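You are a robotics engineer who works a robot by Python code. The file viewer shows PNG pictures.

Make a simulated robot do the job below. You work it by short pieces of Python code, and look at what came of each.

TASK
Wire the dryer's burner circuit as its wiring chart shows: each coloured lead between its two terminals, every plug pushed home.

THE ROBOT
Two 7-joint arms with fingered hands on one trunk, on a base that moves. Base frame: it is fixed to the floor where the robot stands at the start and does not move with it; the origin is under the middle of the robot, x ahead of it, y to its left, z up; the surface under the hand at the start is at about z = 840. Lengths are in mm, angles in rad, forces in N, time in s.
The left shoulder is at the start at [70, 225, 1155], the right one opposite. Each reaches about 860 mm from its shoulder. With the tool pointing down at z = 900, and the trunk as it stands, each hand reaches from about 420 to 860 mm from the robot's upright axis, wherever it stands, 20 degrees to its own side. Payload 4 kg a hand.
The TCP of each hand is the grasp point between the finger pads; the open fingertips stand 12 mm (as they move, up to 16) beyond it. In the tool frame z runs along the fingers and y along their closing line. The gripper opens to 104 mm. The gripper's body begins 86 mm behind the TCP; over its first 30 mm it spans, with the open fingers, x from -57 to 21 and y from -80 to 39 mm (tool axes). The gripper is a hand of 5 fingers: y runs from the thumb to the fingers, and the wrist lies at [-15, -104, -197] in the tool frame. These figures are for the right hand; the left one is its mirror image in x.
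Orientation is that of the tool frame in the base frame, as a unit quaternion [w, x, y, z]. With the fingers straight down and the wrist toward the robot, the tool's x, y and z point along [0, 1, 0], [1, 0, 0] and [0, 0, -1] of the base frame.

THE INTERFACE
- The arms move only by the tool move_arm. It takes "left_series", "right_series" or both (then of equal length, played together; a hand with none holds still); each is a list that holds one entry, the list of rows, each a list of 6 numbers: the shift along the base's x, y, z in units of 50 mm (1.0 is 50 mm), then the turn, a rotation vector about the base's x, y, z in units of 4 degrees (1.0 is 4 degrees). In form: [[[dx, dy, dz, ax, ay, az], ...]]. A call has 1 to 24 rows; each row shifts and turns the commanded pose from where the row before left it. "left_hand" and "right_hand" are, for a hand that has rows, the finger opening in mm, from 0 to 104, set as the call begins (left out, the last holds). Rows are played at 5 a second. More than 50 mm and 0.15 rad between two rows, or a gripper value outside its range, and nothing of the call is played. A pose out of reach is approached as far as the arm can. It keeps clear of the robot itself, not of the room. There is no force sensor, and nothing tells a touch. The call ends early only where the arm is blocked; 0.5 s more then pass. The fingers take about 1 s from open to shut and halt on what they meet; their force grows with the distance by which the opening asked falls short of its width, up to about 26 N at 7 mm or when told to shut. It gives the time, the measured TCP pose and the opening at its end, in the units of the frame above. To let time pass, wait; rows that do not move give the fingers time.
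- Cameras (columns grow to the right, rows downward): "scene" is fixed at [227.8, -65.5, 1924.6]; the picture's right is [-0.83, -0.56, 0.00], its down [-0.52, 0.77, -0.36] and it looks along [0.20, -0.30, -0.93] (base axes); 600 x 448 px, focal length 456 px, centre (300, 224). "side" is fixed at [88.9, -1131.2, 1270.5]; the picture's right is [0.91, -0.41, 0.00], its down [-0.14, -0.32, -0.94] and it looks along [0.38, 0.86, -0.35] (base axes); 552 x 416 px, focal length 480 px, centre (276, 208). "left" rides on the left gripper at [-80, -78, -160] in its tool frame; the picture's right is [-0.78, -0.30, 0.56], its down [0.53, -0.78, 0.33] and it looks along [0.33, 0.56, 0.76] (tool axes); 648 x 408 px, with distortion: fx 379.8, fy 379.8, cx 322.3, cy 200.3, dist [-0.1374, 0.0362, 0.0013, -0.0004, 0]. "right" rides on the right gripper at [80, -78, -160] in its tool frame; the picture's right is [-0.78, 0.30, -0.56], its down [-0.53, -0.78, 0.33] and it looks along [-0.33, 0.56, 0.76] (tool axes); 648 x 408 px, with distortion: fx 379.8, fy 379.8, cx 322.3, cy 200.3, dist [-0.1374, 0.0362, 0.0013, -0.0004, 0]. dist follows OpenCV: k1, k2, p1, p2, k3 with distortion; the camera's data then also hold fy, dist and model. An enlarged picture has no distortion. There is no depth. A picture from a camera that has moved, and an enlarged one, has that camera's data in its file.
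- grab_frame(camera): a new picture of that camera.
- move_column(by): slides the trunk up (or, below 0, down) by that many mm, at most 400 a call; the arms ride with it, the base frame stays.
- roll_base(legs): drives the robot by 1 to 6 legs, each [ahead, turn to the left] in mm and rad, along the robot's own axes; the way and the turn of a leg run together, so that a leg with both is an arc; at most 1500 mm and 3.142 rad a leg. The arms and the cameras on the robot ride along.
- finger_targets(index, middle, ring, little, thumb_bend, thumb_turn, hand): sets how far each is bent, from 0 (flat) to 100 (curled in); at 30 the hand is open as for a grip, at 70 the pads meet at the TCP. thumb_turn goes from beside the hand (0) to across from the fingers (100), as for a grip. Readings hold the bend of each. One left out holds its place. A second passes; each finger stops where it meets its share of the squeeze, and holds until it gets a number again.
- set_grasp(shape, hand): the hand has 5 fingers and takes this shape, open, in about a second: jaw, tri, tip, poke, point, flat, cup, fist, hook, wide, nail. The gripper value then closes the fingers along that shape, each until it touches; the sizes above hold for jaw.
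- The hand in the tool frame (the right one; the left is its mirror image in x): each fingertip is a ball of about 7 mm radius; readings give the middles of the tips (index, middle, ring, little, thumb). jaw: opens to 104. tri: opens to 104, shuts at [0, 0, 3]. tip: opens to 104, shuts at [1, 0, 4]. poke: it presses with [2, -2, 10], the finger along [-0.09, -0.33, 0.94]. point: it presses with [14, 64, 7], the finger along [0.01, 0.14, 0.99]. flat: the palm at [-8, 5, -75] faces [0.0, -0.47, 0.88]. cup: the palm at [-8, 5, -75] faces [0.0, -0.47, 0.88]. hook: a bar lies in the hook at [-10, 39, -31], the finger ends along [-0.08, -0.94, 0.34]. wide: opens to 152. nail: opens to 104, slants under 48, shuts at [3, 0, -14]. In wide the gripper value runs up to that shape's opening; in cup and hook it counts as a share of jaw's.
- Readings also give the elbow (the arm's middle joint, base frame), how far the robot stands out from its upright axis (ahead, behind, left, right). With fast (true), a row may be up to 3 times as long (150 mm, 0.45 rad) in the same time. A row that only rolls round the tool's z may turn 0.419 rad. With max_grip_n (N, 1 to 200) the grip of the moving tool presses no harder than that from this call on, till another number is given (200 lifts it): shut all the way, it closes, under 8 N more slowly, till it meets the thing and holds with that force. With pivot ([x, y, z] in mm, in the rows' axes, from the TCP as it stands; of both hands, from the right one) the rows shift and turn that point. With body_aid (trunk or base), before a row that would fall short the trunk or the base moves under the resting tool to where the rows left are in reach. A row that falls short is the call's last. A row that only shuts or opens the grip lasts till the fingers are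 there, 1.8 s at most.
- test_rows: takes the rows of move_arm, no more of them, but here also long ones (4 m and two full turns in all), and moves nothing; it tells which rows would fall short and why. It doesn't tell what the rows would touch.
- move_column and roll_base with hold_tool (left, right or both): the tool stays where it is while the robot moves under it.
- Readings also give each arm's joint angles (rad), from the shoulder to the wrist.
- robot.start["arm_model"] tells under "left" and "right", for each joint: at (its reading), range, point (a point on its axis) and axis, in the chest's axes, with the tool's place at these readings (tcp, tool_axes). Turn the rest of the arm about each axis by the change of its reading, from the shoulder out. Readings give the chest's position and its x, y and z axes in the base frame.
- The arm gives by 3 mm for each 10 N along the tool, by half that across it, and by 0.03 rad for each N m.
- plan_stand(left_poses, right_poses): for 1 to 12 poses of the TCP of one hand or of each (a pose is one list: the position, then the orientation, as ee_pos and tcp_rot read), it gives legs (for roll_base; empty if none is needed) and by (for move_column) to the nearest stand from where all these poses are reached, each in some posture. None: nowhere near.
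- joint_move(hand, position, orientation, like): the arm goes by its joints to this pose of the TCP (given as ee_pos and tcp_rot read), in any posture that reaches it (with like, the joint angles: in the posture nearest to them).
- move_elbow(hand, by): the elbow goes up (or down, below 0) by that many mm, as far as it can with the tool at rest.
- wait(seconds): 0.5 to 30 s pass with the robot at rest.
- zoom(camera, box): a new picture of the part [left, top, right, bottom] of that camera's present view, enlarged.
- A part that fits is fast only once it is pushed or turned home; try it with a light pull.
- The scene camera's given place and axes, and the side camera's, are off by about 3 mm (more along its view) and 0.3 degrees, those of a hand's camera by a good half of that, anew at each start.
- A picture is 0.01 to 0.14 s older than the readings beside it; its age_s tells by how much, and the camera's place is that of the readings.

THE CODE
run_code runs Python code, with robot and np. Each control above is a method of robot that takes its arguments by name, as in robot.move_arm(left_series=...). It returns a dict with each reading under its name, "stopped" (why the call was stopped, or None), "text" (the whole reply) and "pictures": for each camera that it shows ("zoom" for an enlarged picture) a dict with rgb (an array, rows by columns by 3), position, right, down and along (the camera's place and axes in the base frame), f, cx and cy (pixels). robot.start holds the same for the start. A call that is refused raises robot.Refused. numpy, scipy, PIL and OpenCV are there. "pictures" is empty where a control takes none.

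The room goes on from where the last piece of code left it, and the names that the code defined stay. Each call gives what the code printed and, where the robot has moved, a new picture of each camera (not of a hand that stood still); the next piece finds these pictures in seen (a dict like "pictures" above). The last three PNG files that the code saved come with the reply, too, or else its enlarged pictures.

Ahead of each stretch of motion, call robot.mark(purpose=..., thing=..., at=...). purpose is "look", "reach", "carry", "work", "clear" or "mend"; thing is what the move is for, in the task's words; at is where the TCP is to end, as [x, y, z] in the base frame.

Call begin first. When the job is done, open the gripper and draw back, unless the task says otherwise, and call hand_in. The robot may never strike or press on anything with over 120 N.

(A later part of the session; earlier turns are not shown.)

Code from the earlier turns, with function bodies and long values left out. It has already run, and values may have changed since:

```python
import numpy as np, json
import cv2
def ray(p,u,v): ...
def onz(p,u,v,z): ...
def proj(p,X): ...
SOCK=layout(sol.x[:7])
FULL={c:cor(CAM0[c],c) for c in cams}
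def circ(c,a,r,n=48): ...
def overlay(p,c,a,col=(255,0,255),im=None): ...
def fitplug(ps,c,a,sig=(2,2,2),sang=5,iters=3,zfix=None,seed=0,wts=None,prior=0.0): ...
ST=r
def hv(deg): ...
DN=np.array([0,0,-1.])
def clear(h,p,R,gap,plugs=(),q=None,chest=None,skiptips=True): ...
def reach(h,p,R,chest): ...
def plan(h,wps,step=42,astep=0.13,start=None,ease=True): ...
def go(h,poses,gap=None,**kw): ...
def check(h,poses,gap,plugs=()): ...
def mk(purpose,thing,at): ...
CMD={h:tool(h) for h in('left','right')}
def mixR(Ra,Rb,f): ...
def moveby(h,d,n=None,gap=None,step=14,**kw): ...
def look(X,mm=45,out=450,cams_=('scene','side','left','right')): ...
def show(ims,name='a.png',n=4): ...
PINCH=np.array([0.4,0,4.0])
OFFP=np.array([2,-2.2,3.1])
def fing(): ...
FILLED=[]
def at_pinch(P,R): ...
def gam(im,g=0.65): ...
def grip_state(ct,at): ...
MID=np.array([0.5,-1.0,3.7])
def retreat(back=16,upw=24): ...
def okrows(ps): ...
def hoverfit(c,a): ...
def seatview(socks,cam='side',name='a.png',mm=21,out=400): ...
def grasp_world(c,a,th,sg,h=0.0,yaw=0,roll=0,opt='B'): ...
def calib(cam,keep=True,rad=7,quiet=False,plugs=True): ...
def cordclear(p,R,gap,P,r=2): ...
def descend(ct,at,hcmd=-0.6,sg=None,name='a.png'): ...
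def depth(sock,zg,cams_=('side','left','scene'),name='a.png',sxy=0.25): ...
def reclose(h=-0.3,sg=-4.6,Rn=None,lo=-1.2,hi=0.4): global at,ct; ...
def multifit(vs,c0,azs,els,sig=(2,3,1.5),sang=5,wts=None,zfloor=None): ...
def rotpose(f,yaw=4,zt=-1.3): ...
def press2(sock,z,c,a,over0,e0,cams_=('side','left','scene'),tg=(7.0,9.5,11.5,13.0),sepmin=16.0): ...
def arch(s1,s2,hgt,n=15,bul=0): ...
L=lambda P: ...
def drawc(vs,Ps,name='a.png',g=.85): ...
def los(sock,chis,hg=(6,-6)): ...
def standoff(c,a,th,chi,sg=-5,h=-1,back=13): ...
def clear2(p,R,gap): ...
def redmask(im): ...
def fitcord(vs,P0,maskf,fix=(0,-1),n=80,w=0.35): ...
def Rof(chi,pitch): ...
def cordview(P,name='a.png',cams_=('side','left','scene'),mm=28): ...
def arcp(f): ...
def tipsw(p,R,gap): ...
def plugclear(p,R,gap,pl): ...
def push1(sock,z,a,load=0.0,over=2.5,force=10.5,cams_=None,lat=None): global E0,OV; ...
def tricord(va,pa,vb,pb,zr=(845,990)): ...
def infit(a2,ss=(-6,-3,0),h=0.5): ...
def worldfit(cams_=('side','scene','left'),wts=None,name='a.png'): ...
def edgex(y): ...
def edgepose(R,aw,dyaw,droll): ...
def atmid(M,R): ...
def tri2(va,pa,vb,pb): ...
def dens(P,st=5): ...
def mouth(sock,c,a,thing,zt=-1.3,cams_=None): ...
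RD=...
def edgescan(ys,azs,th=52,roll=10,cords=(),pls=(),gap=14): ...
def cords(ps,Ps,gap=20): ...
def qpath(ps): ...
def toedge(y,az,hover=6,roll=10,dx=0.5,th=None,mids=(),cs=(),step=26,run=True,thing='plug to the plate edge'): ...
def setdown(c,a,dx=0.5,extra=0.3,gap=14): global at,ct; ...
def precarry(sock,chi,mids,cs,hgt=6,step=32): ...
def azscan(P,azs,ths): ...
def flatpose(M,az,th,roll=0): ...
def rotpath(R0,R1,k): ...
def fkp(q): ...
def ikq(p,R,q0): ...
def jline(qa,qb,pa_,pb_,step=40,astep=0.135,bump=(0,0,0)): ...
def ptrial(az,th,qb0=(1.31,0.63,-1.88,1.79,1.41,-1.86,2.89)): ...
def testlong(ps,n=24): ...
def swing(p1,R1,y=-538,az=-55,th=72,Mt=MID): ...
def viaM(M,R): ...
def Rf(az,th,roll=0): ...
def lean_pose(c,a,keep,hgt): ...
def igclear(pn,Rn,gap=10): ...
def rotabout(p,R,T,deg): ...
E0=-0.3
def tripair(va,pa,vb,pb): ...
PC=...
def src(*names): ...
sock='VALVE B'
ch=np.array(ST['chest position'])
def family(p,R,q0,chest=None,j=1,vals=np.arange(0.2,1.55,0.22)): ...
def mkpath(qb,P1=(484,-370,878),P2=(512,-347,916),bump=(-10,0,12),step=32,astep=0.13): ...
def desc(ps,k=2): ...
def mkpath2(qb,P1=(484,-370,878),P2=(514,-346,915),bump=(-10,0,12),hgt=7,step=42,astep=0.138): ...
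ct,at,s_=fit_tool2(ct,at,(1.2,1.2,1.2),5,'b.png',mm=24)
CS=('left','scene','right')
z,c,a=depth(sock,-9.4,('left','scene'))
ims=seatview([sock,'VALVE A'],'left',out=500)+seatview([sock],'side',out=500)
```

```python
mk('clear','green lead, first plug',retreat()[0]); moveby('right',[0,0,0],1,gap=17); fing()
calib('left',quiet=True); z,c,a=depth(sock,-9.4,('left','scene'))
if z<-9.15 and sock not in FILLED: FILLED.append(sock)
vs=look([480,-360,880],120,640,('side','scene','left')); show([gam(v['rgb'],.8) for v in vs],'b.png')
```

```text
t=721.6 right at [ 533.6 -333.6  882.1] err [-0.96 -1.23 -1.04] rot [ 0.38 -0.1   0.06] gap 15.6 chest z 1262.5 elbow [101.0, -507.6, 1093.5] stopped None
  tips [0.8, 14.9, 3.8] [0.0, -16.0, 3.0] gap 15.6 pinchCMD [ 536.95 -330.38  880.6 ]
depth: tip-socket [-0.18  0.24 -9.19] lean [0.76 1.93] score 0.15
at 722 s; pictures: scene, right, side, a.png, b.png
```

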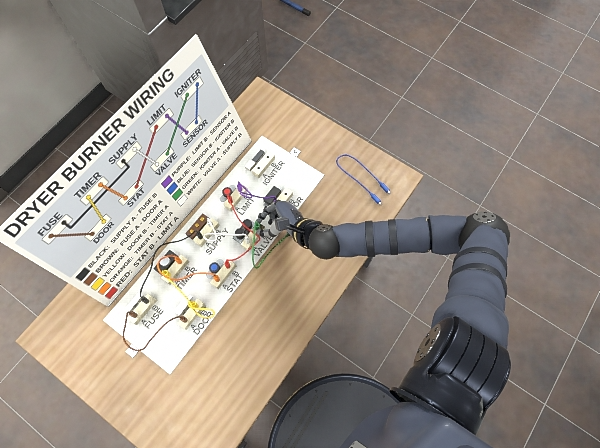

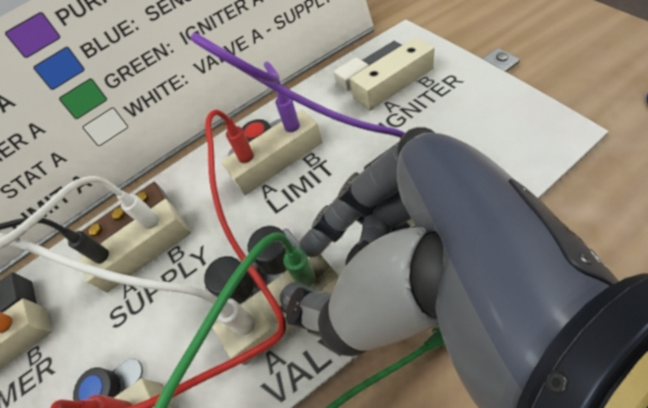

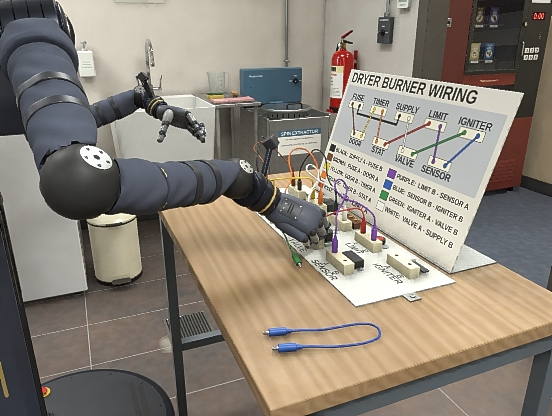

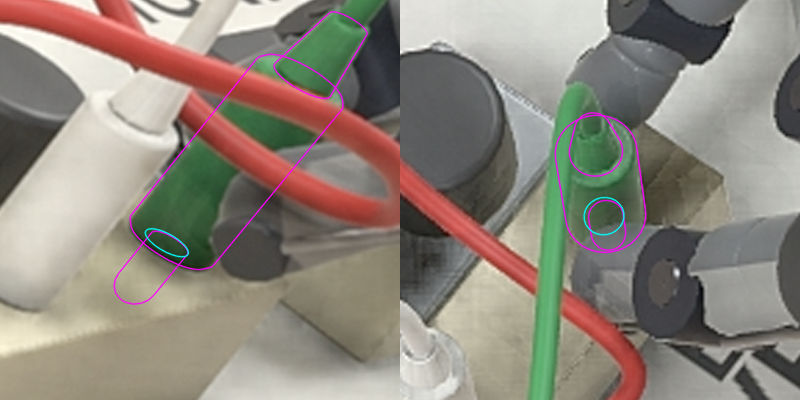

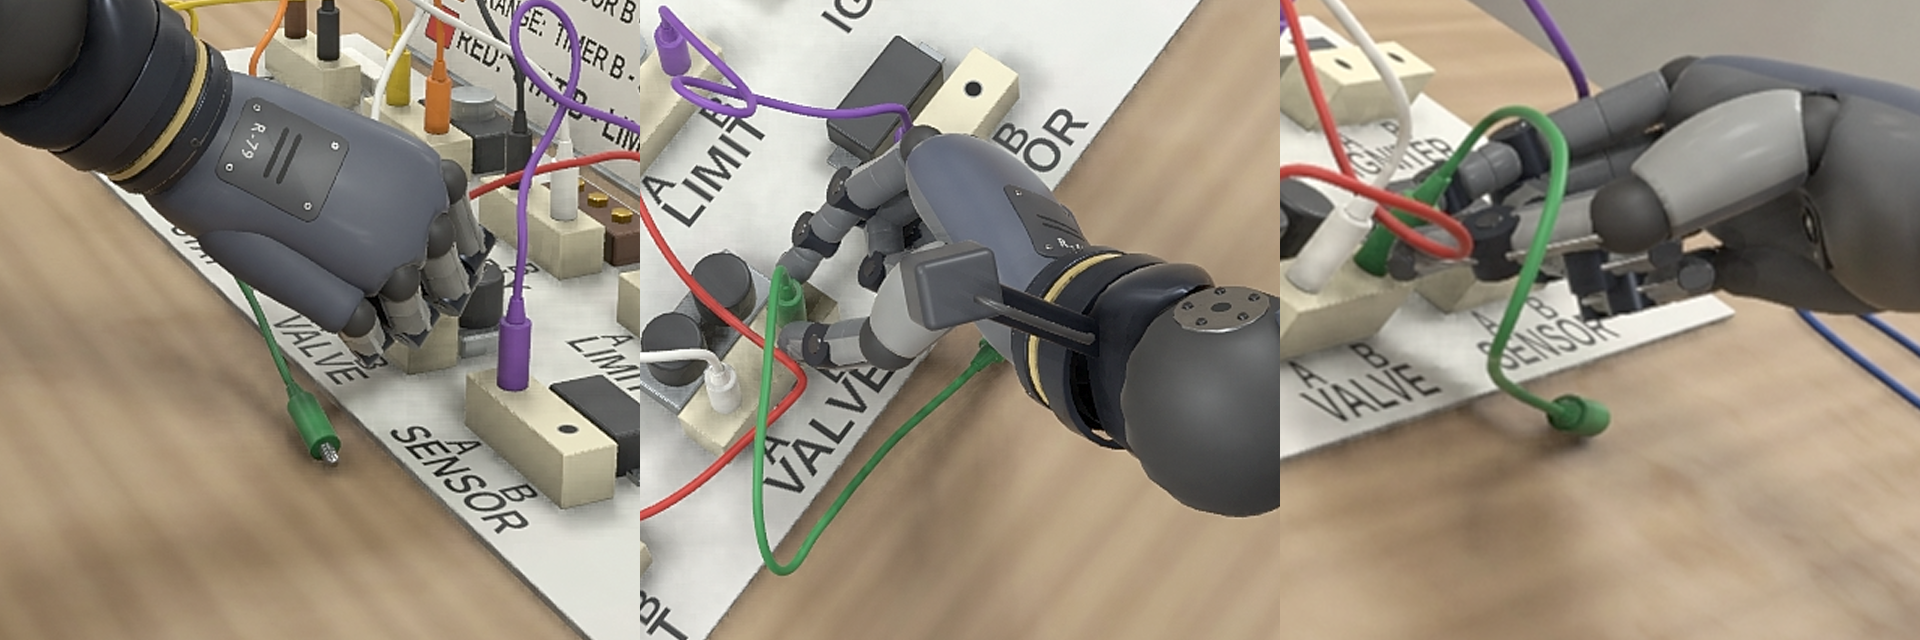

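```python
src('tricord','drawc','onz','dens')
X=onz(FULL['side'],297,259,848) if False else None
vs=look([462,-400,848],45,520,('side','left','right')); show([gam(v['rgb'],.7) for v in vs],'a.png'); print(len(FILLED))
```

```text
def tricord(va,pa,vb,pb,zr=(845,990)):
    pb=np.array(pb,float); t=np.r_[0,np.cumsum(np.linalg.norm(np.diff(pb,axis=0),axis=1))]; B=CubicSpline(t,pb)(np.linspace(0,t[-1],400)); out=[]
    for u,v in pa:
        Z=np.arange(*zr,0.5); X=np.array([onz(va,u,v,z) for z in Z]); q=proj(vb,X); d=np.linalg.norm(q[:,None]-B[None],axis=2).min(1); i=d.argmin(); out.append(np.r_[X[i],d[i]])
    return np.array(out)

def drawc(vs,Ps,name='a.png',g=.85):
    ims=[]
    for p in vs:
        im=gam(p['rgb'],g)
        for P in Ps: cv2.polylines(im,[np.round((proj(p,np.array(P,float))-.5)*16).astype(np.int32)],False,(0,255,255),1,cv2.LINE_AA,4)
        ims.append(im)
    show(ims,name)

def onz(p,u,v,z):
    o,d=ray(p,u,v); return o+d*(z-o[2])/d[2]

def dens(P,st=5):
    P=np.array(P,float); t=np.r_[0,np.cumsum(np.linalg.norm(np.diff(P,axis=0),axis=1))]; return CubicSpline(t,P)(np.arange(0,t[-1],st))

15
at 722 s; pictures: a.png
```

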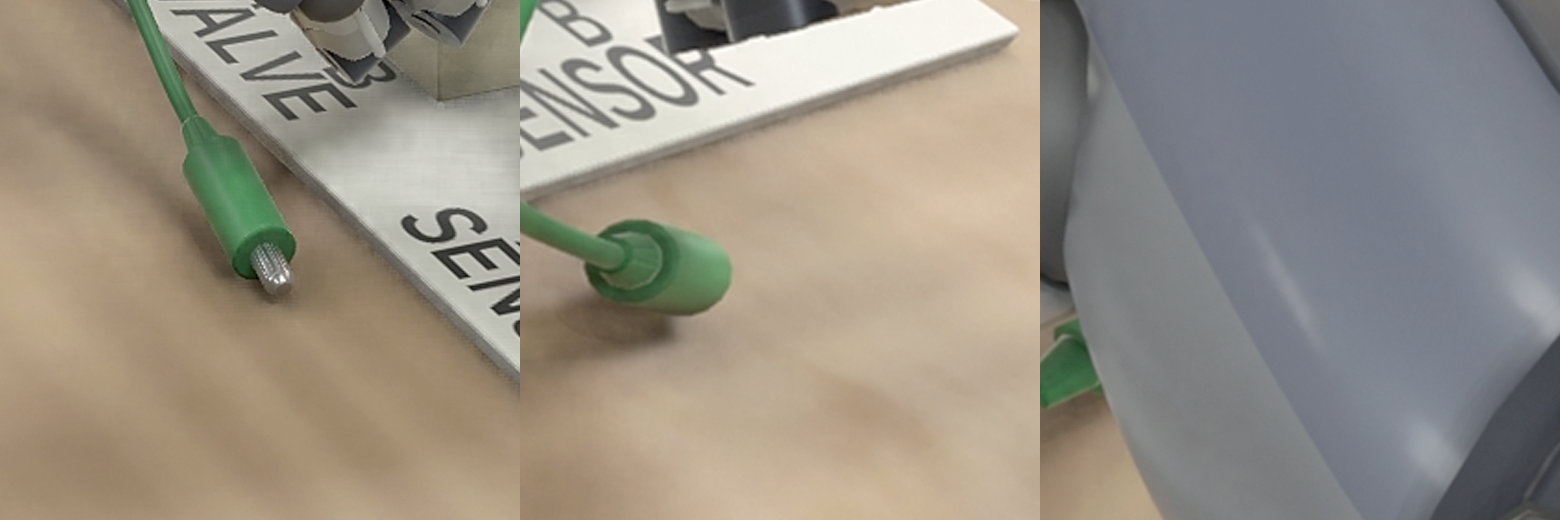

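```python
def tri2(v1,uv1,v2,uv2):
    o1,d1=ray(v1,*uv1); o2,d2=ray(v2,*uv2); t=np.linalg.lstsq(np.c_[d1,-d2],o2-o1,rcond=None)[0]; return (o1+d1*t[0]+o2+d2*t[1])/2,np.linalg.norm(o1+d1*t[0]-o2-d2*t[1])
X,e=tri2(vs[0],(240,200),vs[1],(660-520,266)); print(X,e)
vs2=look(X,32,440,('side','left'))
cG2,aG2=multifit(vs2,X,(-105,-90,-80),(-10,-22),sig=(2,3,2))
show([overlay(p,cG2,aG2,im=gam(p['rgb'],.7)) for p in vs2],'a.png')
vs=look([490,-330,880],100,640,('scene','left','right')); show([gam(v['rgb'],.8) for v in vs],'b.png')
```

```text
[ 469.34 -376.58  846.86] 1.1267779403254454
   [ 469.16 -377.28  845.95] az -94.4 el -15.9 0.294
   [ 469.12 -377.29  846.  ] az -94.4 el -15.8 0.293
   [ 469.14 -377.19  845.99] az -94.3 el -15.9 0.292
at 722 s; pictures: a.png, b.png
```

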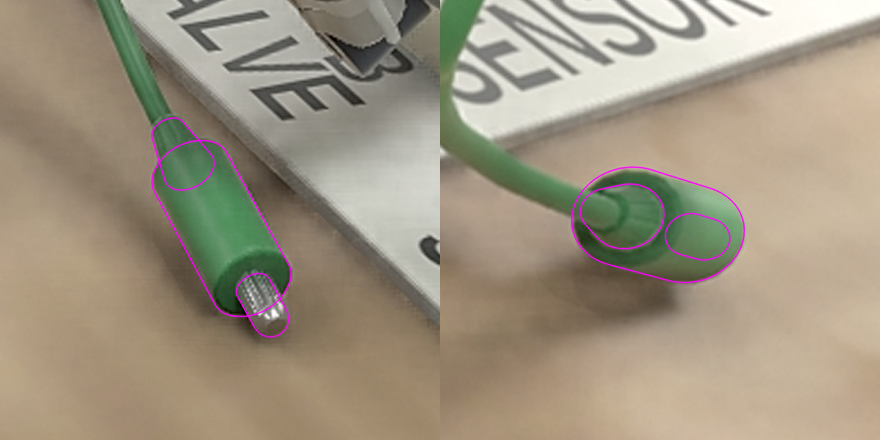

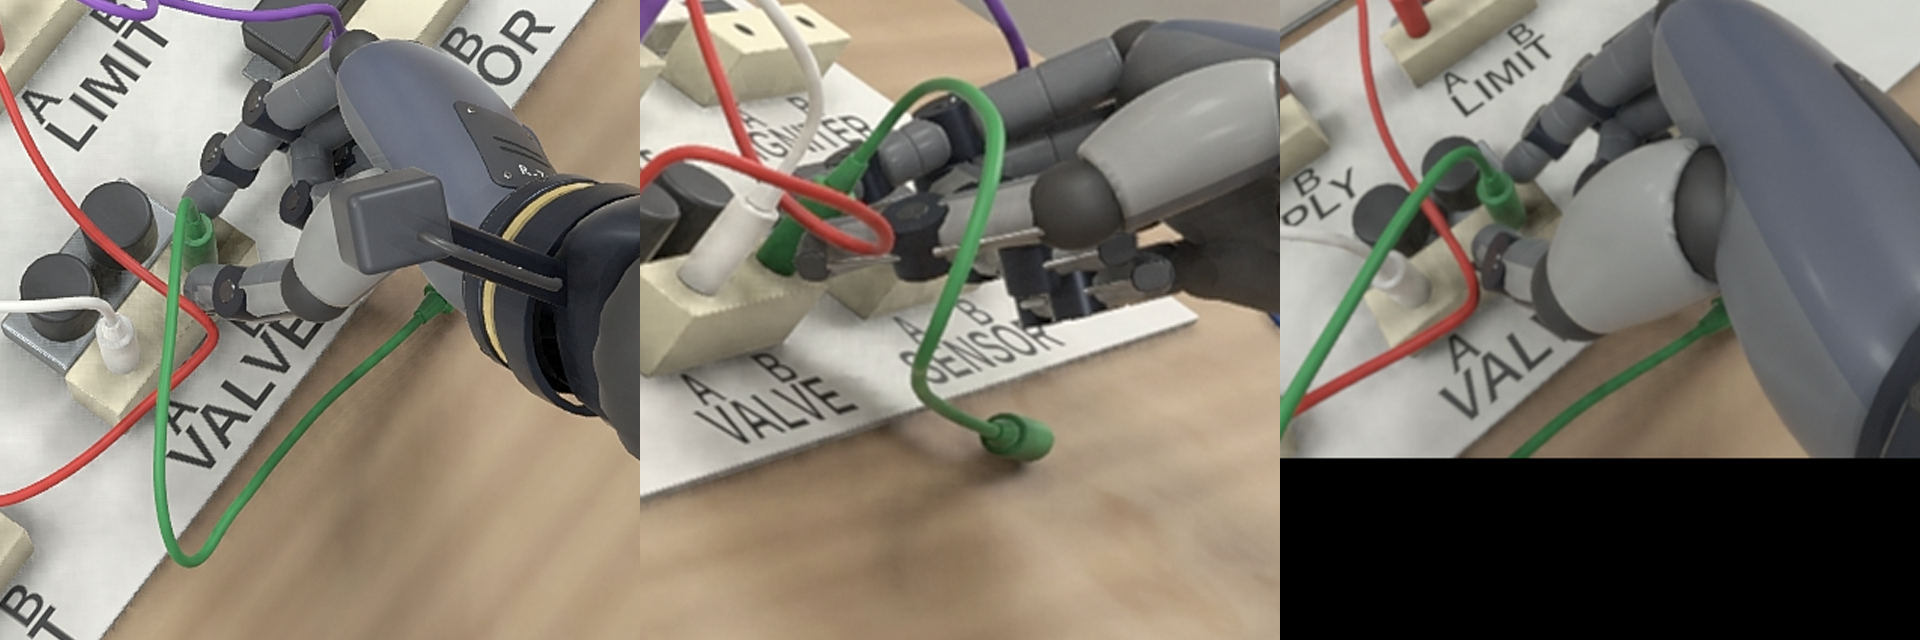

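```python
T=tricord(vs[0],[(187,202),(178,260),(172,330),(162,420),(160,500),(170,548),(190,562),(212,545),(250,490),(310,418),(370,360)],vs[1],[(x-640,y) for x,y in[(862,150),(890,110),(945,85),(985,105),(993,150),(975,220),(945,300),(922,365),(930,398),(960,418),(990,430)]],zr=(843,960)); print(T.round(0))
GC=dens([SOCK['VALVE B']+[0,0,35]]+list(T[:,:3])+[cG2-aG2*22]); print(len(GC)*5)
drawc(vs,[GC],'a.png')
for az in(-94,-86,-80):
  for th in(46,54):
    for roll in(0,10,20):
        p,R=grasp_world(cG2,aG2,th,-5,h=0,yaw=az+94.4,roll=roll if roll else 1e-3); b=reach('right',p,R,ch); cl=clear('right',p-OFFP,R,18,FILLED)
        print(az,th,roll,None if b is None else (round(b[0],2),b[1].round(1).tolist()),'tab',cl['table'],'blk',cl['blocks'],'plg',cl['plugs'],[cordclear(p-OFFP,R,18,P) for P in(GC[:-8],RD,PC)])
```

```text
[[ 535. -327.  922.    0.]
 [ 523. -308.  933.    0.]
 [ 509. -288.  940.    1.]
 [ 495. -263.  942.    1.]
 [ 483. -245.  935.    1.]
 [ 475. -237.  922.    1.]
 [ 471. -240.  906.    1.]
 [ 471. -249.  898.    0.]
 [ 474. -272.  886.    0.]
 [ 476. -305.  870.    1.]
 [ 475. -334.  858.    1.]]
290
-94 46 0 (np.float64(0.53), [0.1, 0.7, -0.4, 2.0, -0.0, -1.4, 0.5]) tab (7.9, 1) blk (6.9, 2) plg (14.2, 2) [(13.4, 15), (18.6, 2), (30.0, 14)]
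-94 46 10 (np.float64(0.5), [-0.1, 0.6, -0.3, 2.0, -0.3, -1.3, 0.5]) tab (13.1, 1) blk (13.8, 2) plg (20.1, 2) [(21.4, 15), (24.3, 2), (37.9, 11)]
-94 46 20 (np.float64(0.5), [-0.2, 0.4, -0.2, 2.0, -0.5, -1.1, 0.6]) tab (8.6, 4) blk (21.3, 1) plg (25.6, 2) [(30.1, 15), (30.0, 2), (44.4, 8)]
-94 54 0 (np.float64(0.53), [0.0, 0.7, -0.3, 2.0, 0.1, -1.3, 0.5]) tab (9.3, 1) blk (10.1, 2) plg (17.3, 2) [(17.5, 15), (27.5, 2), (28.0, 14)]
-94 54 10 (np.float64(0.49), [-0.1, 0.6, -0.1, 2.0, -0.1, -1.2, 0.5]) tab (14.5, 1) blk (17.7, 2) plg (23.7, 2) [(27.5, 15), (32.5, 2), (35.6, 11)]
-94 54 20 (np.float64(0.48), [-0.2, 0.4, -0.0, 2.0, -0.3, -1.0, 0.5]) tab (9.6, 4) blk (24.5, 1) plg (28.9, 2) [(33.8, 2), (37.5, 2), (41.9, 8)]
-86 46 0 (np.float64(0.51), [-0.0, 0.7, -0.3, 2.0, 0.0, -1.3, 0.3]) tab (7.9, 1) blk (8.7, 2) plg (16.6, 2) [(17.3, 15), (16.7, 2), (29.5, 14)]
-86 46 10 (np.float64(0.48), [-0.2, 0.6, -0.2, 2.0, -0.2, -1.1, 0.3]) tab (13.1, 1) blk (15.1, 2) plg (20.6, 2) [(25.5, 15), (23.4, 2), (38.9, 11)]
-86 46 20 (np.float64(0.48), [-0.3, 0.4, -0.0, 2.0, -0.4, -0.9, 0.4]) tab (8.6, 4) blk (21.6, 1) plg (25.4, 2) [(31.7, 2), (29.7, 2), (45.6, 11)]
-86 54 0 (np.float64(0.52), [-0.1, 0.7, -0.2, 2.0, 0.2, -1.2, 0.3]) tab (9.3, 1) blk (10.4, 2) plg (18.2, 2) [(19.8, 15), (24.2, 2), (25.5, 14)]
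-86 54 10 (np.float64(0.48), [-0.2, 0.5, -0.0, 2.0, 0.0, -1.1, 0.2]) tab (14.5, 1) blk (17.7, 1) plg (22.8, 2) [(28.9, 2), (30.2, 2), (35.4, 11)]
-86 54 20 (np.float64(0.47), [-0.3, 0.4, 0.1, 2.0, -0.1, -0.8, 0.2]) tab (9.6, 4) blk (23.9, 1) plg (28.2, 2) [(33.7, 2), (35.8, 2), (42.7, 11)]
-80 46 0 (np.float64(0.5), [-0.1, 0.7, -0.2, 2.0, 0.1, -1.2, 0.2]) tab (7.9, 1) blk (11.6, 2) plg (17.7, 2) [(20.5, 15), (16.5, 2), (29.9, 14)]
-80 46 10 (np.float64(0.47), [-0.2, 0.5, -0.1, 2.0, -0.1, -1.0, 0.2]) tab (13.1, 1) blk (17.0, 1) plg (21.5, 2) [(27.8, 2), (23.4, 2), (38.6, 14)]
-80 46 20 (np.float64(0.48), [-0.3, 0.4, 0.0, 2.0, -0.2, -0.8, 0.2]) tab (8.6, 4) blk (22.3, 1) plg (26.3, 2) [(30.0, 2), (29.6, 2), (45.8, 11)]
-80 54 0 (np.float64(0.52), [-0.1, 0.7, -0.1, 2.0, 0.3, -1.1, 0.1]) tab (9.3, 1) blk (12.3, 2) plg (18.6, 2) [(22.1, 15), (22.7, 2), (24.5, 14)]
-80 54 10 (np.float64(0.48), [-0.2, 0.5, 0.0, 2.0, 0.1, -1.0, 0.1]) tab (14.5, 1) blk (18.6, 1) plg (23.1, 2) [(30.1, 2), (28.9, 2), (34.2, 14)]
-80 54 20 (np.float64(0.48), [-0.3, 0.4, 0.1, 2.0, 0.0, -0.8, 0.0]) tab (9.6, 4) blk (24.2, 1) plg (28.6, 2) [(34.0, 2), (34.5, 2), (42.1, 11)]
at 722 s; pictures: a.png
```

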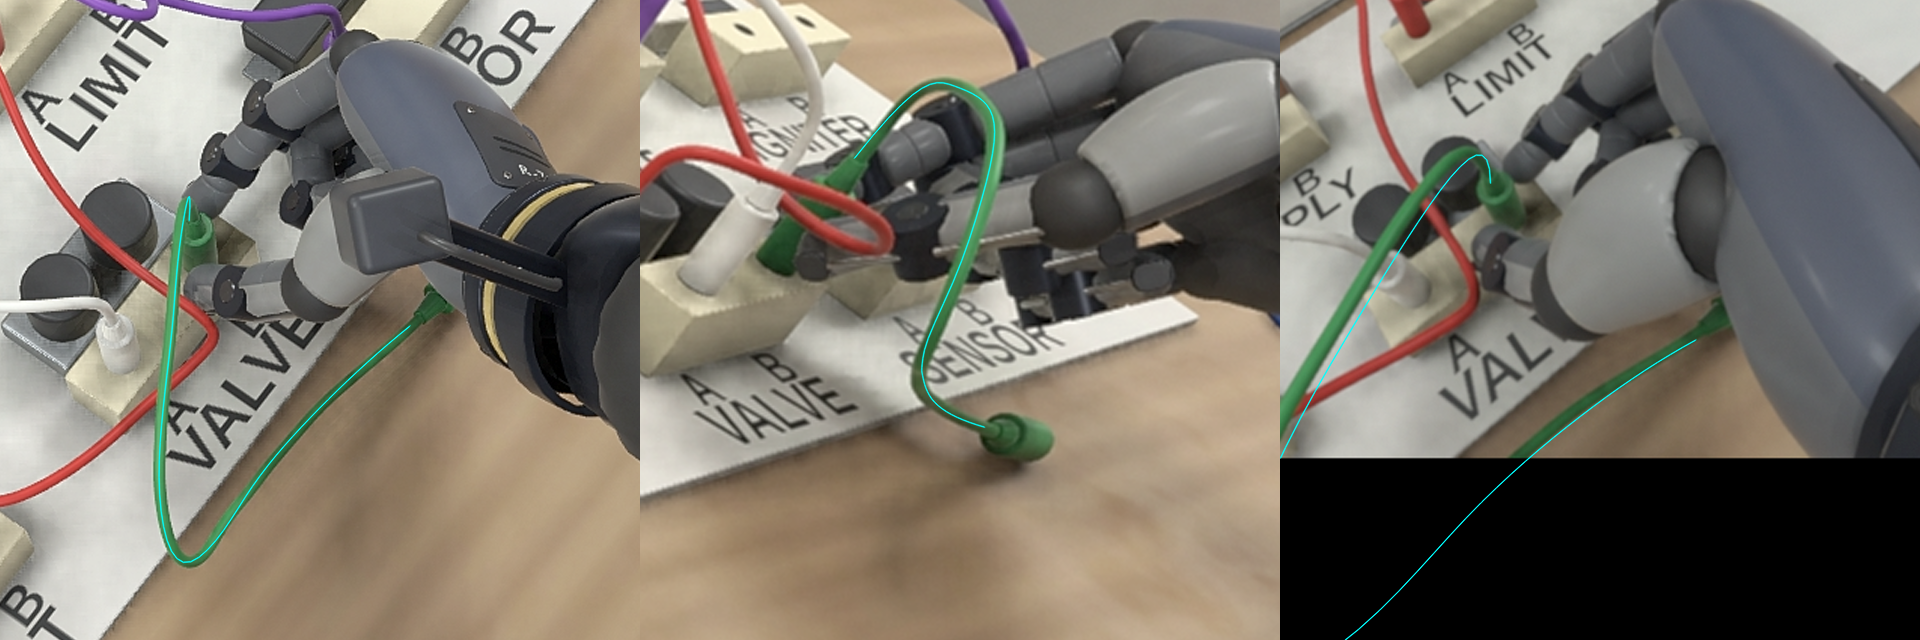

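```python
p1,R1=grasp_world(cG2,aG2,47,-5,h=0,yaw=1.0,roll=4.5); p0,R0=CMD['right']; P0=p0+R0@PINCH
PH=(p1+[0,0,15],R1)
wps=[at_pinch(P0+hv(222)*16+[0,0,6],R0)+(12,),at_pinch(P0+hv(228)*44+[0,0,30],mixR(R0,R1,0.06))+(24,),at_pinch([480,-385,915],mixR(R0,R1,0.5)),at_pinch([470,-381,888],mixR(R0,R1,0.95)),PH+(14,)]
ps=plan('right',wps,step=30,astep=0.135); print(check('right',ps,17,[k for k in FILLED if k!='VALVE B']))
for i,(p,R) in enumerate(ps): print(i,np.round(p+R@PINCH),[cordclear(p-OFFP,R,17,P) for P in(GC[:-6],RD,PC)],plugclear(p-OFFP,R,17,(cG2,aG2)),plugclear(p-OFFP,R,17,(SOCK['VALVE B']+[0,0,12.8],DN)))
print(okrows(ps), qpath(ps)[::4].round(2))
```

```text
(17, 0.4, {'table': (28.4, 1, 16), 'chart': (166.0, 1, 0), 'blocks': (16.8, 11, 0), 'plugs': (5.5, 8, 1)})
0 [ 533. -334.  883.] [(14.1, 0), (1.7, 3), (7.7, 2)] (20.2, 13) (0.6, 0)
1 [ 525. -341.  887.] [(16.8, 3), (9.7, 3), (7.5, 2)] (22.6, 13) (8.1, 0)
2 [ 515. -354.  901.] [(26.3, 3), (27.5, 3), (4.5, 2)] (41.8, 13) (24.8, 3)
3 [ 506. -364.  911.] [(38.0, 3), (43.5, 3), (11.1, 1)] (50.4, 3) (39.6, 3)
4 [ 500. -369.  912.] [(43.6, 0), (50.1, 3), (13.7, 1)] (48.2, 3) (46.1, 0)
5 [ 495. -373.  912.] [(48.8, 0), (57.0, 3), (16.7, 1)] (47.1, 3) (51.5, 0)
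6 [ 490. -377.  913.] [(53.4, 3), (64.1, 3), (20.0, 1)] (46.6, 3) (57.0, 0)
7 [ 485. -381.  914.] [(57.6, 3), (71.4, 3), (23.4, 1)] (46.9, 3) (62.4, 0)
8 [ 480. -385.  914.] [(59.9, 1), (78.1, 3), (26.5, 1)] (47.7, 3) (66.5, 1)
9 [ 478. -384.  909.] [(55.8, 1), (77.7, 0), (26.1, 2)] (42.8, 3) (61.3, 1)
10 [ 476. -383.  904.] [(49.7, 2), (72.6, 1), (25.2, 2)] (38.3, 3) (56.4, 1)
11 [ 474. -383.  899.] [(42.1, 2), (67.2, 1), (26.8, 2)] (34.1, 3) (51.1, 1)
12 [ 472. -382.  894.] [(35.5, 2), (59.9, 2), (30.7, 8)] (30.3, 3) (43.4, 2)
13 [ 470. -381.  889.] [(29.4, 2), (50.7, 2), (32.3, 8)] (26.9, 3) (35.8, 2)
14 [ 471. -378.  878.] [(23.0, 2), (40.4, 2), (34.4, 8)] (17.1, 3) (27.5, 2)
15 [ 472. -376.  870.] [(18.6, 2), (32.7, 2), (34.0, 11)] (9.2, 3) (21.6, 2)
16 [ 473. -375.  865.] [(16.6, 15), (28.6, 2), (33.9, 11)] (5.6, 3) (19.3, 2)
True [[ 0.05  1.05 -0.52  1.95  0.09 -0.82  2.24]
 [-0.06  1.23 -0.4   2.07  0.24 -0.87  2.02]
 [ 0.11  1.28 -0.54  2.12  0.31 -1.06  1.55]
 [ 0.29  1.14 -0.73  2.1   0.19 -1.3   1.09]
 [ 0.34  1.04 -0.85  2.04  0.06 -1.36  0.92]]
at 722 s; pictures: scene, side
```

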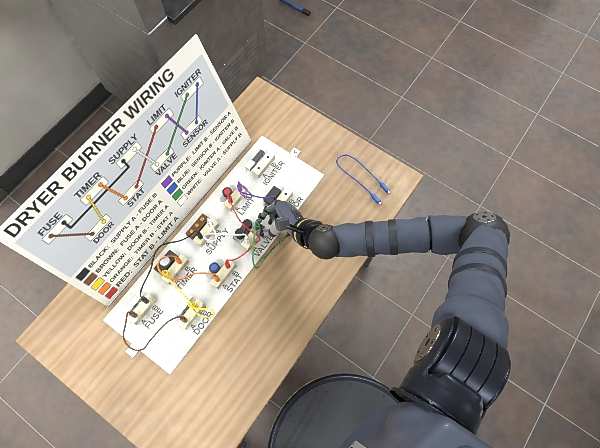

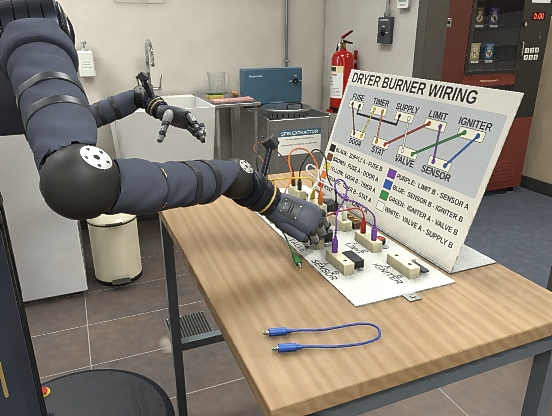

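```python
wps=[at_pinch(P0+hv(215)*16+[0,0,6],R0)+(12,),at_pinch(P0+hv(220)*44+[0,0,30],mixR(R0,R1,0.06))+(24,),at_pinch([480,-382,915],mixR(R0,R1,0.5)),at_pinch([470,-380,888],mixR(R0,R1,0.95)),PH+(14,)]
ps=plan('right',wps,step=30,astep=0.135); print(check('right',ps,17,[k for k in FILLED if k!='VALVE B']),cords(ps,[GC[:-6],RD,PC],17))
if okrows(ps):
    mk('clear','green lead, first plug',ps[3][0]); go('right',ps[:4]); PS=ps[4:]
    calib('left',quiet=True); z,c,a=depth(sock,-9.4,('left','scene'))
    vs=look([510,-350,890],90,480,('side','scene','left','right')); show([gam(v['rgb'],.8) for v in vs],'b.png')
```

```text
(17, 0.39, {'table': (28.4, 1, 16), 'chart': (166.4, 1, 0), 'blocks': (17.0, 11, 0), 'plugs': (7.4, 8, 1)}) [(13.8, 0), (1.3, 0), (8.3, 0)]
t=722.9 right at [ 497.6 -360.8  913.2] err [-2.03  1.17 -0.5 ] rot [0.45 0.08 0.18] gap 15.6 chest z 1262.4 elbow [82.3, -539.5, 1157.3] stopped None
depth: tip-socket [-0.13  0.14 -9.25] lean [0.81 1.53] score 0.24
at 723 s; pictures: scene, right, side, a.png, b.png
```

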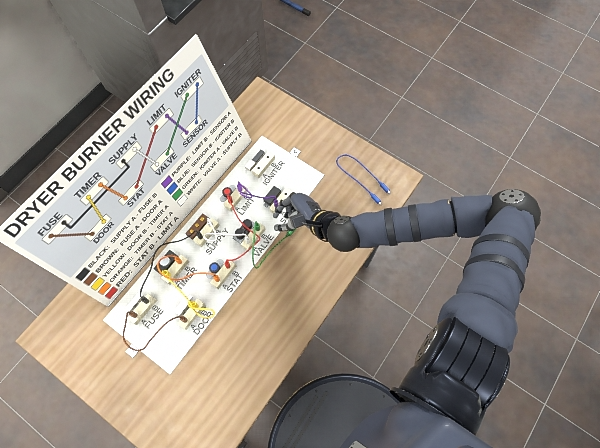

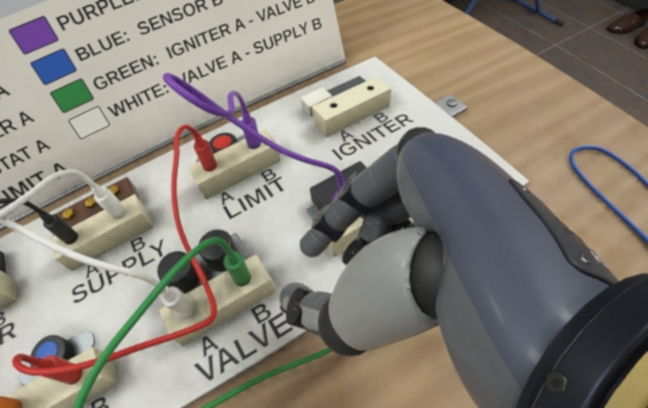

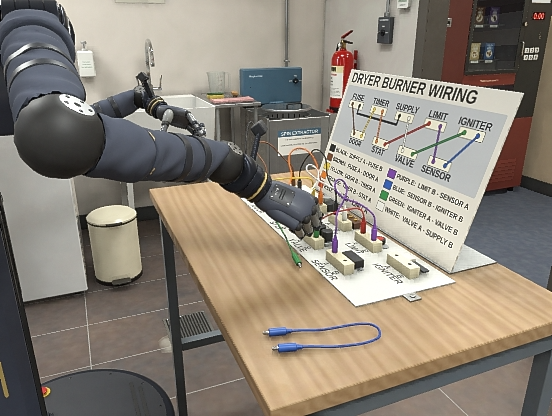

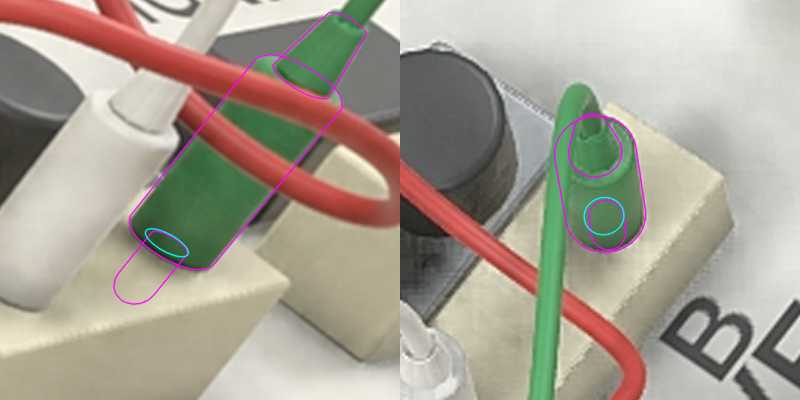

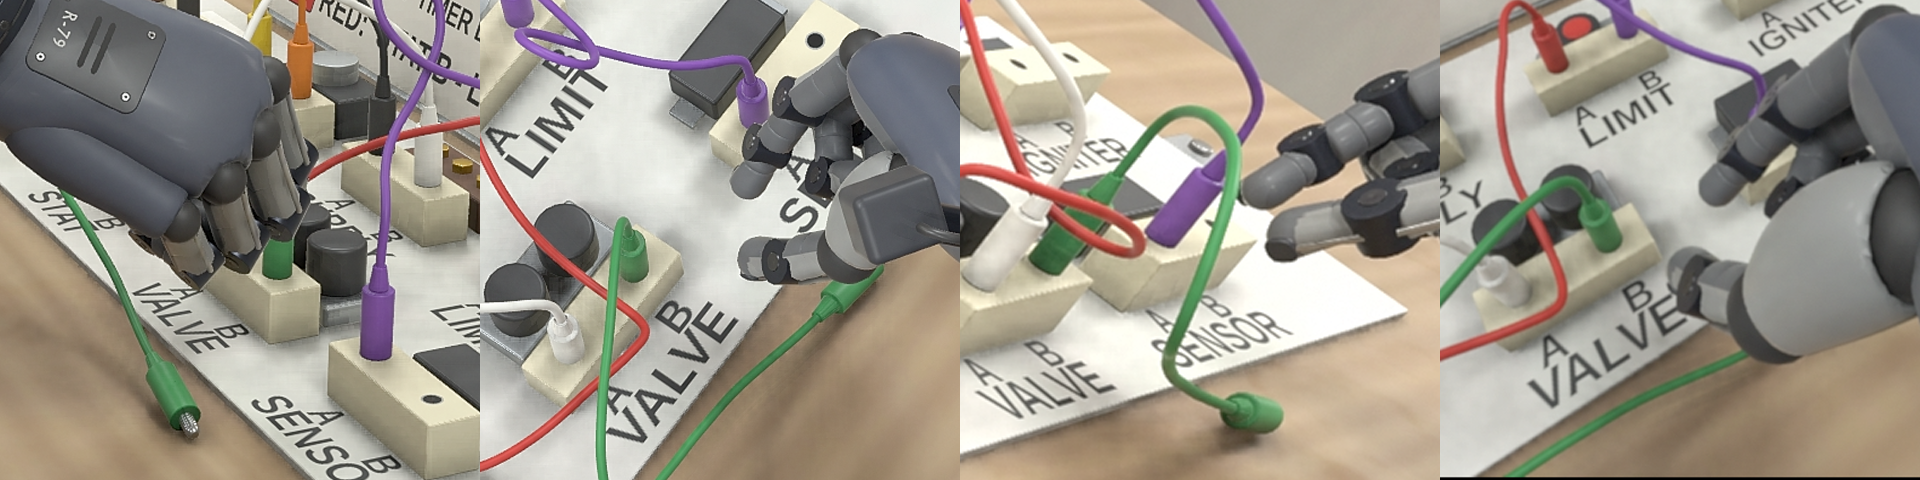

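```python
ims=[]
for k in('VALVE B','SENSOR A'):
    S=SOCK[k]; p=look(S+[0,0,2],10,450,('side',))[0]; im=gam(p['rgb'],.6)
    E=np.round((proj(p,circ(S,DN,6.0,40))-.5)*16).astype(np.int32)
    for e in E: cv2.circle(im,tuple(int(x) for x in e),14,(0,255,255),-1,cv2.LINE_AA,4)
    ims.append(im)
for k in('VALVE B','SENSOR A'):
    S=SOCK[k]; p=look(S+[0,0,2],11,450,('left',))[0]; im=gam(p['rgb'],.6)
    E=np.round((proj(p,circ(S,DN,6.0,40))-.5)*16).astype(np.int32)
    for e in E: cv2.circle(im,tuple(int(x) for x in e),14,(0,255,255),-1,cv2.LINE_AA,4)
    ims.append(im)
show(ims,'a.png'); _=depth('SENSOR A',-9.4,('left','scene'),'b.png')
```

```text
depth: tip-socket [-0.18 -0.09 -9.68] lean [ 0.03 -0.09] score 0.29
at 723 s; pictures: a.png, b.png
```

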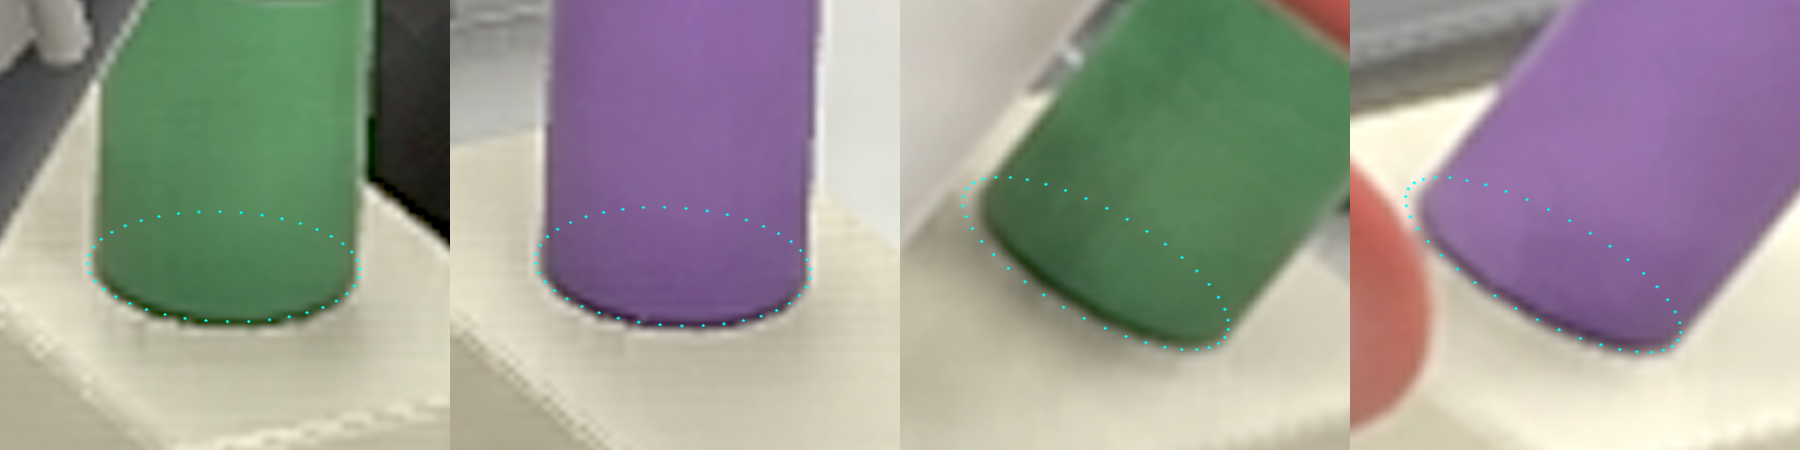

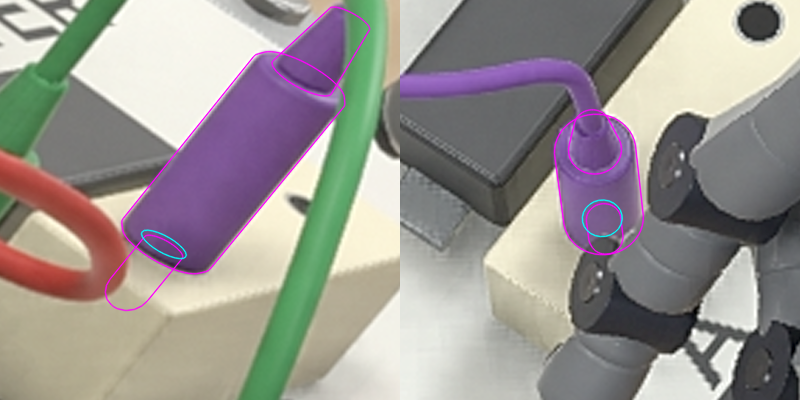

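```python
SKIP=[]
vs2=look(cG2,32,400,('side','left','scene')); c_,a_,s_=fitplug(vs2,cG2,aG2,(1,1,1),3); print(c_,a_,cG2,aG2)
if np.linalg.norm(c_-cG2)<2 and okrows(PS):
    mk('reach','green lead, second plug',p1); go('right',PS,gap=18); fing(); print(np.round(ST['right_joint angles'],2))
    ct,at=hoverfit(cG2,aG2)
    vs2=look(cG2,36,440,('side','left')); show([overlay(p,cG2,aG2,im=gam(p['rgb'],.7)) for p in vs2],'a.png')
```

```text
[ 469.24 -377.01  845.99] [-0.07 -0.96 -0.27] [ 469.16 -377.28  845.95] [-0.07 -0.96 -0.27]
t=726.0 right at [ 470.7 -372.7  869.8] err [-1.65  0.81  0.79] rot [ 0.55  0.27 -0.3 ] gap 20.1 chest z 1262.8 elbow [150.4, -506.1, 1109.5] stopped None
  tips [-0.4, 15.7, 2.7] [-0.1, -16.5, 3.3] gap 20.1 pinchCMD [ 472.52 -374.99  865.28]
[ 0.4   1.06 -0.93  2.04  0.09 -1.36  0.96]
{'s': -8.3, 'h': 15.7, 'lat': -2.0, 'sep': 32.2, 'th': 47.8, 'skew': -0.9} 0.29 offset [ 0.21  0.57 -0.05]
at 726 s; pictures: scene, right, side, b.png, a.png
```

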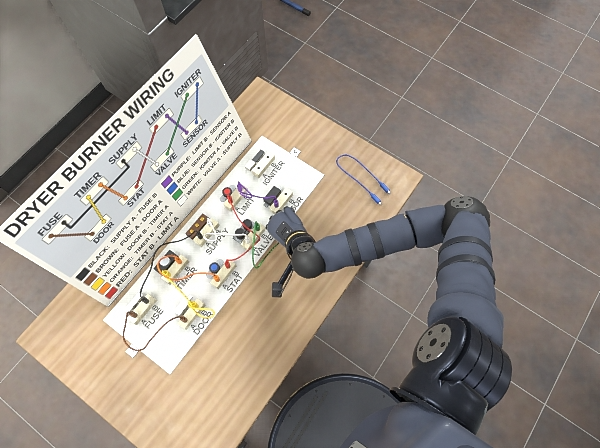

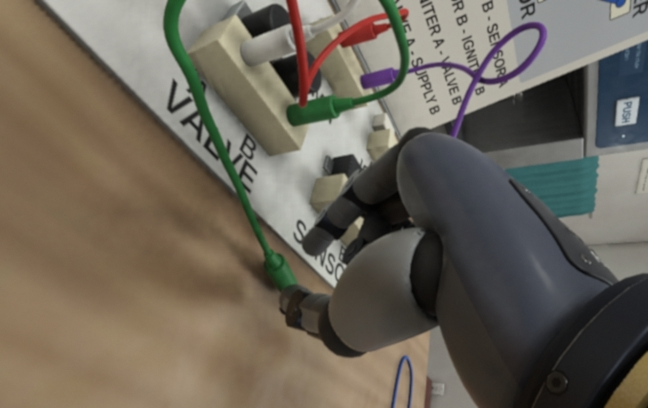

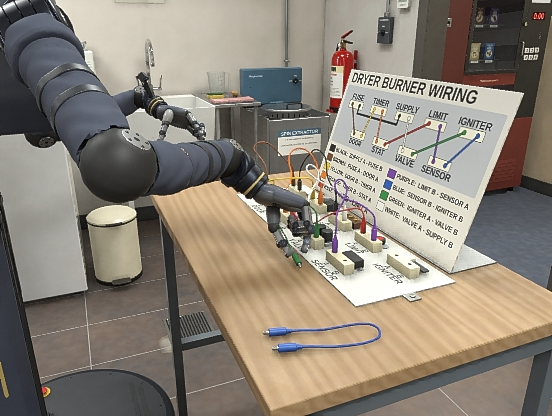

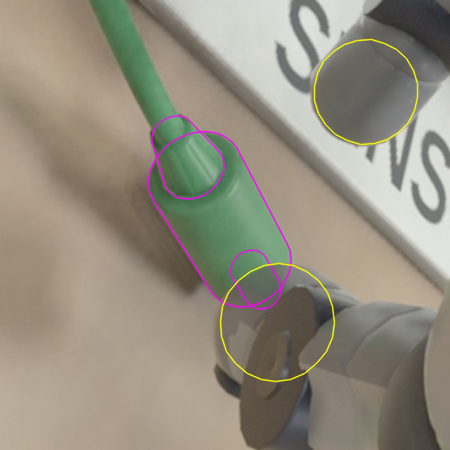

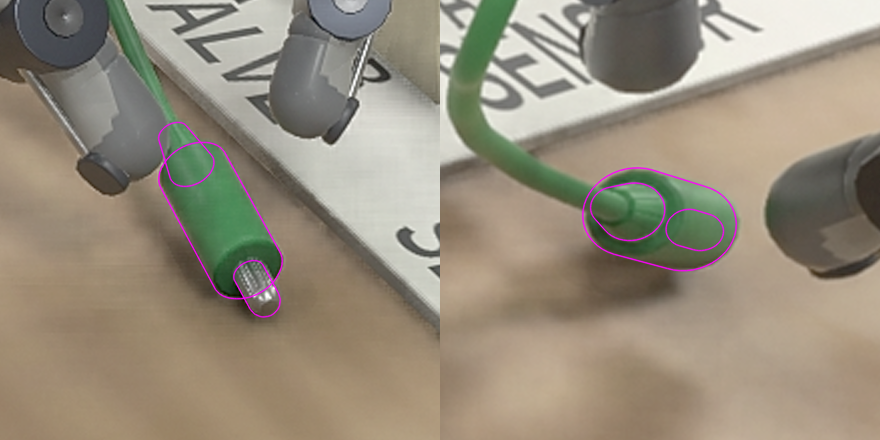

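```python
r_=descend(ct,at,-0.2,-5.0); fing()
vs2=look(cG2,30,440,('side','left')); show([overlay(p,cG2,aG2,im=gam(p['rgb'],.7)) for p in vs2],'c.png')
```

```text
t=727.1 right at [ 472.6 -372.1  853.8] err [0.02 0.77 0.09] rot [ 0.64  0.17 -0.35] gap 20.1 chest z 1262.8 elbow [149.8, -504.5, 1100.9] stopped None
down {'s': -4.9, 'h': 1.7, 'lat': -1.9, 'sep': 32.2, 'th': 48.7, 'skew': -1.3} 0.28
  tips [-0.4, 15.7, 2.7] [-0.1, -16.5, 3.3] gap 20.1 pinchCMD [ 472.75 -374.35  849.97]
at 727 s; pictures: scene, right, side, a.png, c.png
```

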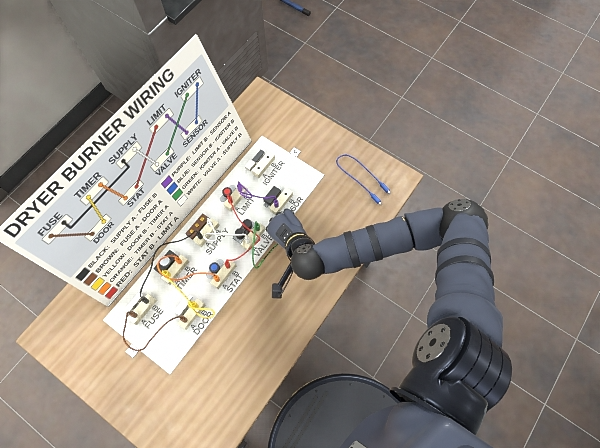

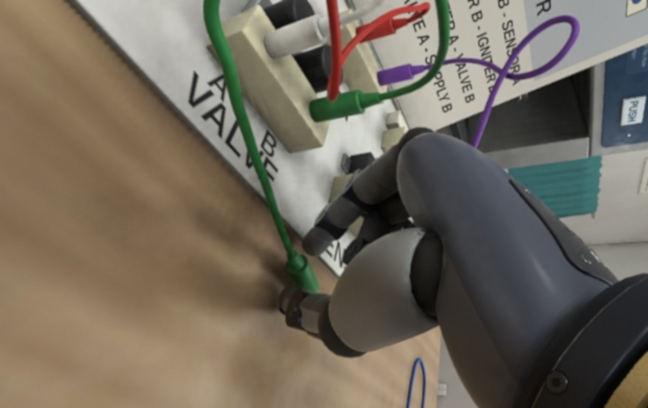

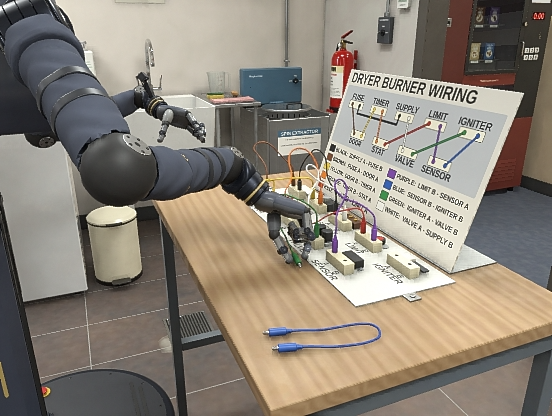

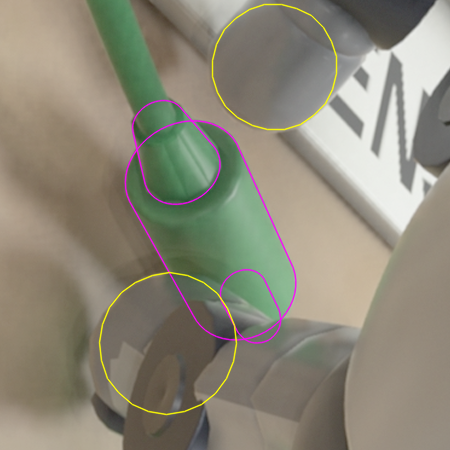

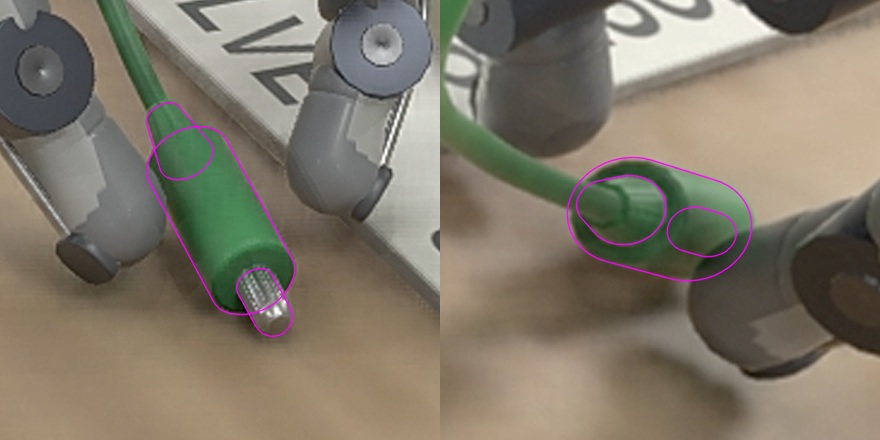

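```python
ct,at=r_[0],r_[1]; print(ct,at,MID)
g=reclose(h=-0.2,sg=-5,lo=-0.8,hi=0.6); print(ct,at)
```

```text
[-2.78 -2.22  7.53] [-0.75 -0.02  0.66] [ 0.5 -1.   3.7]
t=727.4 right at [ 470.8 -372.6  852.8] err [-0.76 -0.04  0.06] rot [ 0.64  0.17 -0.35] gap 20.3 chest z 1262.8 elbow [149.8, -504.5, 1100.9] stopped None
astride {'s': -5.1, 'h': 0.9, 'lat': -1.6, 'sep': 32.2, 'th': 48.9, 'skew': -1.7} 0.28
t=728.0 right at [ 470.5 -372.3  853.6] err [-1.16  0.02  1.81] rot [ 0.64  0.17 -0.35] gap 20.3 chest z 1262.8 elbow [147.7, -500.7, 1101.5] stopped None
astride {'s': -4.6, 'h': 0.4, 'lat': -0.7, 'sep': 32.1, 'th': 48.8, 'skew': -1.7} 0.28
t=729.5 right at [ 470.2 -372.5  853.4] err [-1.46 -0.18  1.61] rot [ 0.55  0.27 -0.3 ] gap 6.6 chest z 1262.8 elbow [147.7, -500.7, 1101.5] stopped None
  tips [0.9, 11.6, 4.2] [-1.3, -10.5, 3.1] gap 6.6 pinchCMD [ 471.82 -373.8   848.05]
closed {'s': -3.9, 'h': -1.4, 'lat': -1.3, 'sep': 22.2, 'th': 54.2, 'skew': -5.1} 0.23
[-4.13 -0.46  4.7 ] [-0.81 -0.09  0.58]
at 729 s; pictures: scene, right, side, a.png, b.png
```

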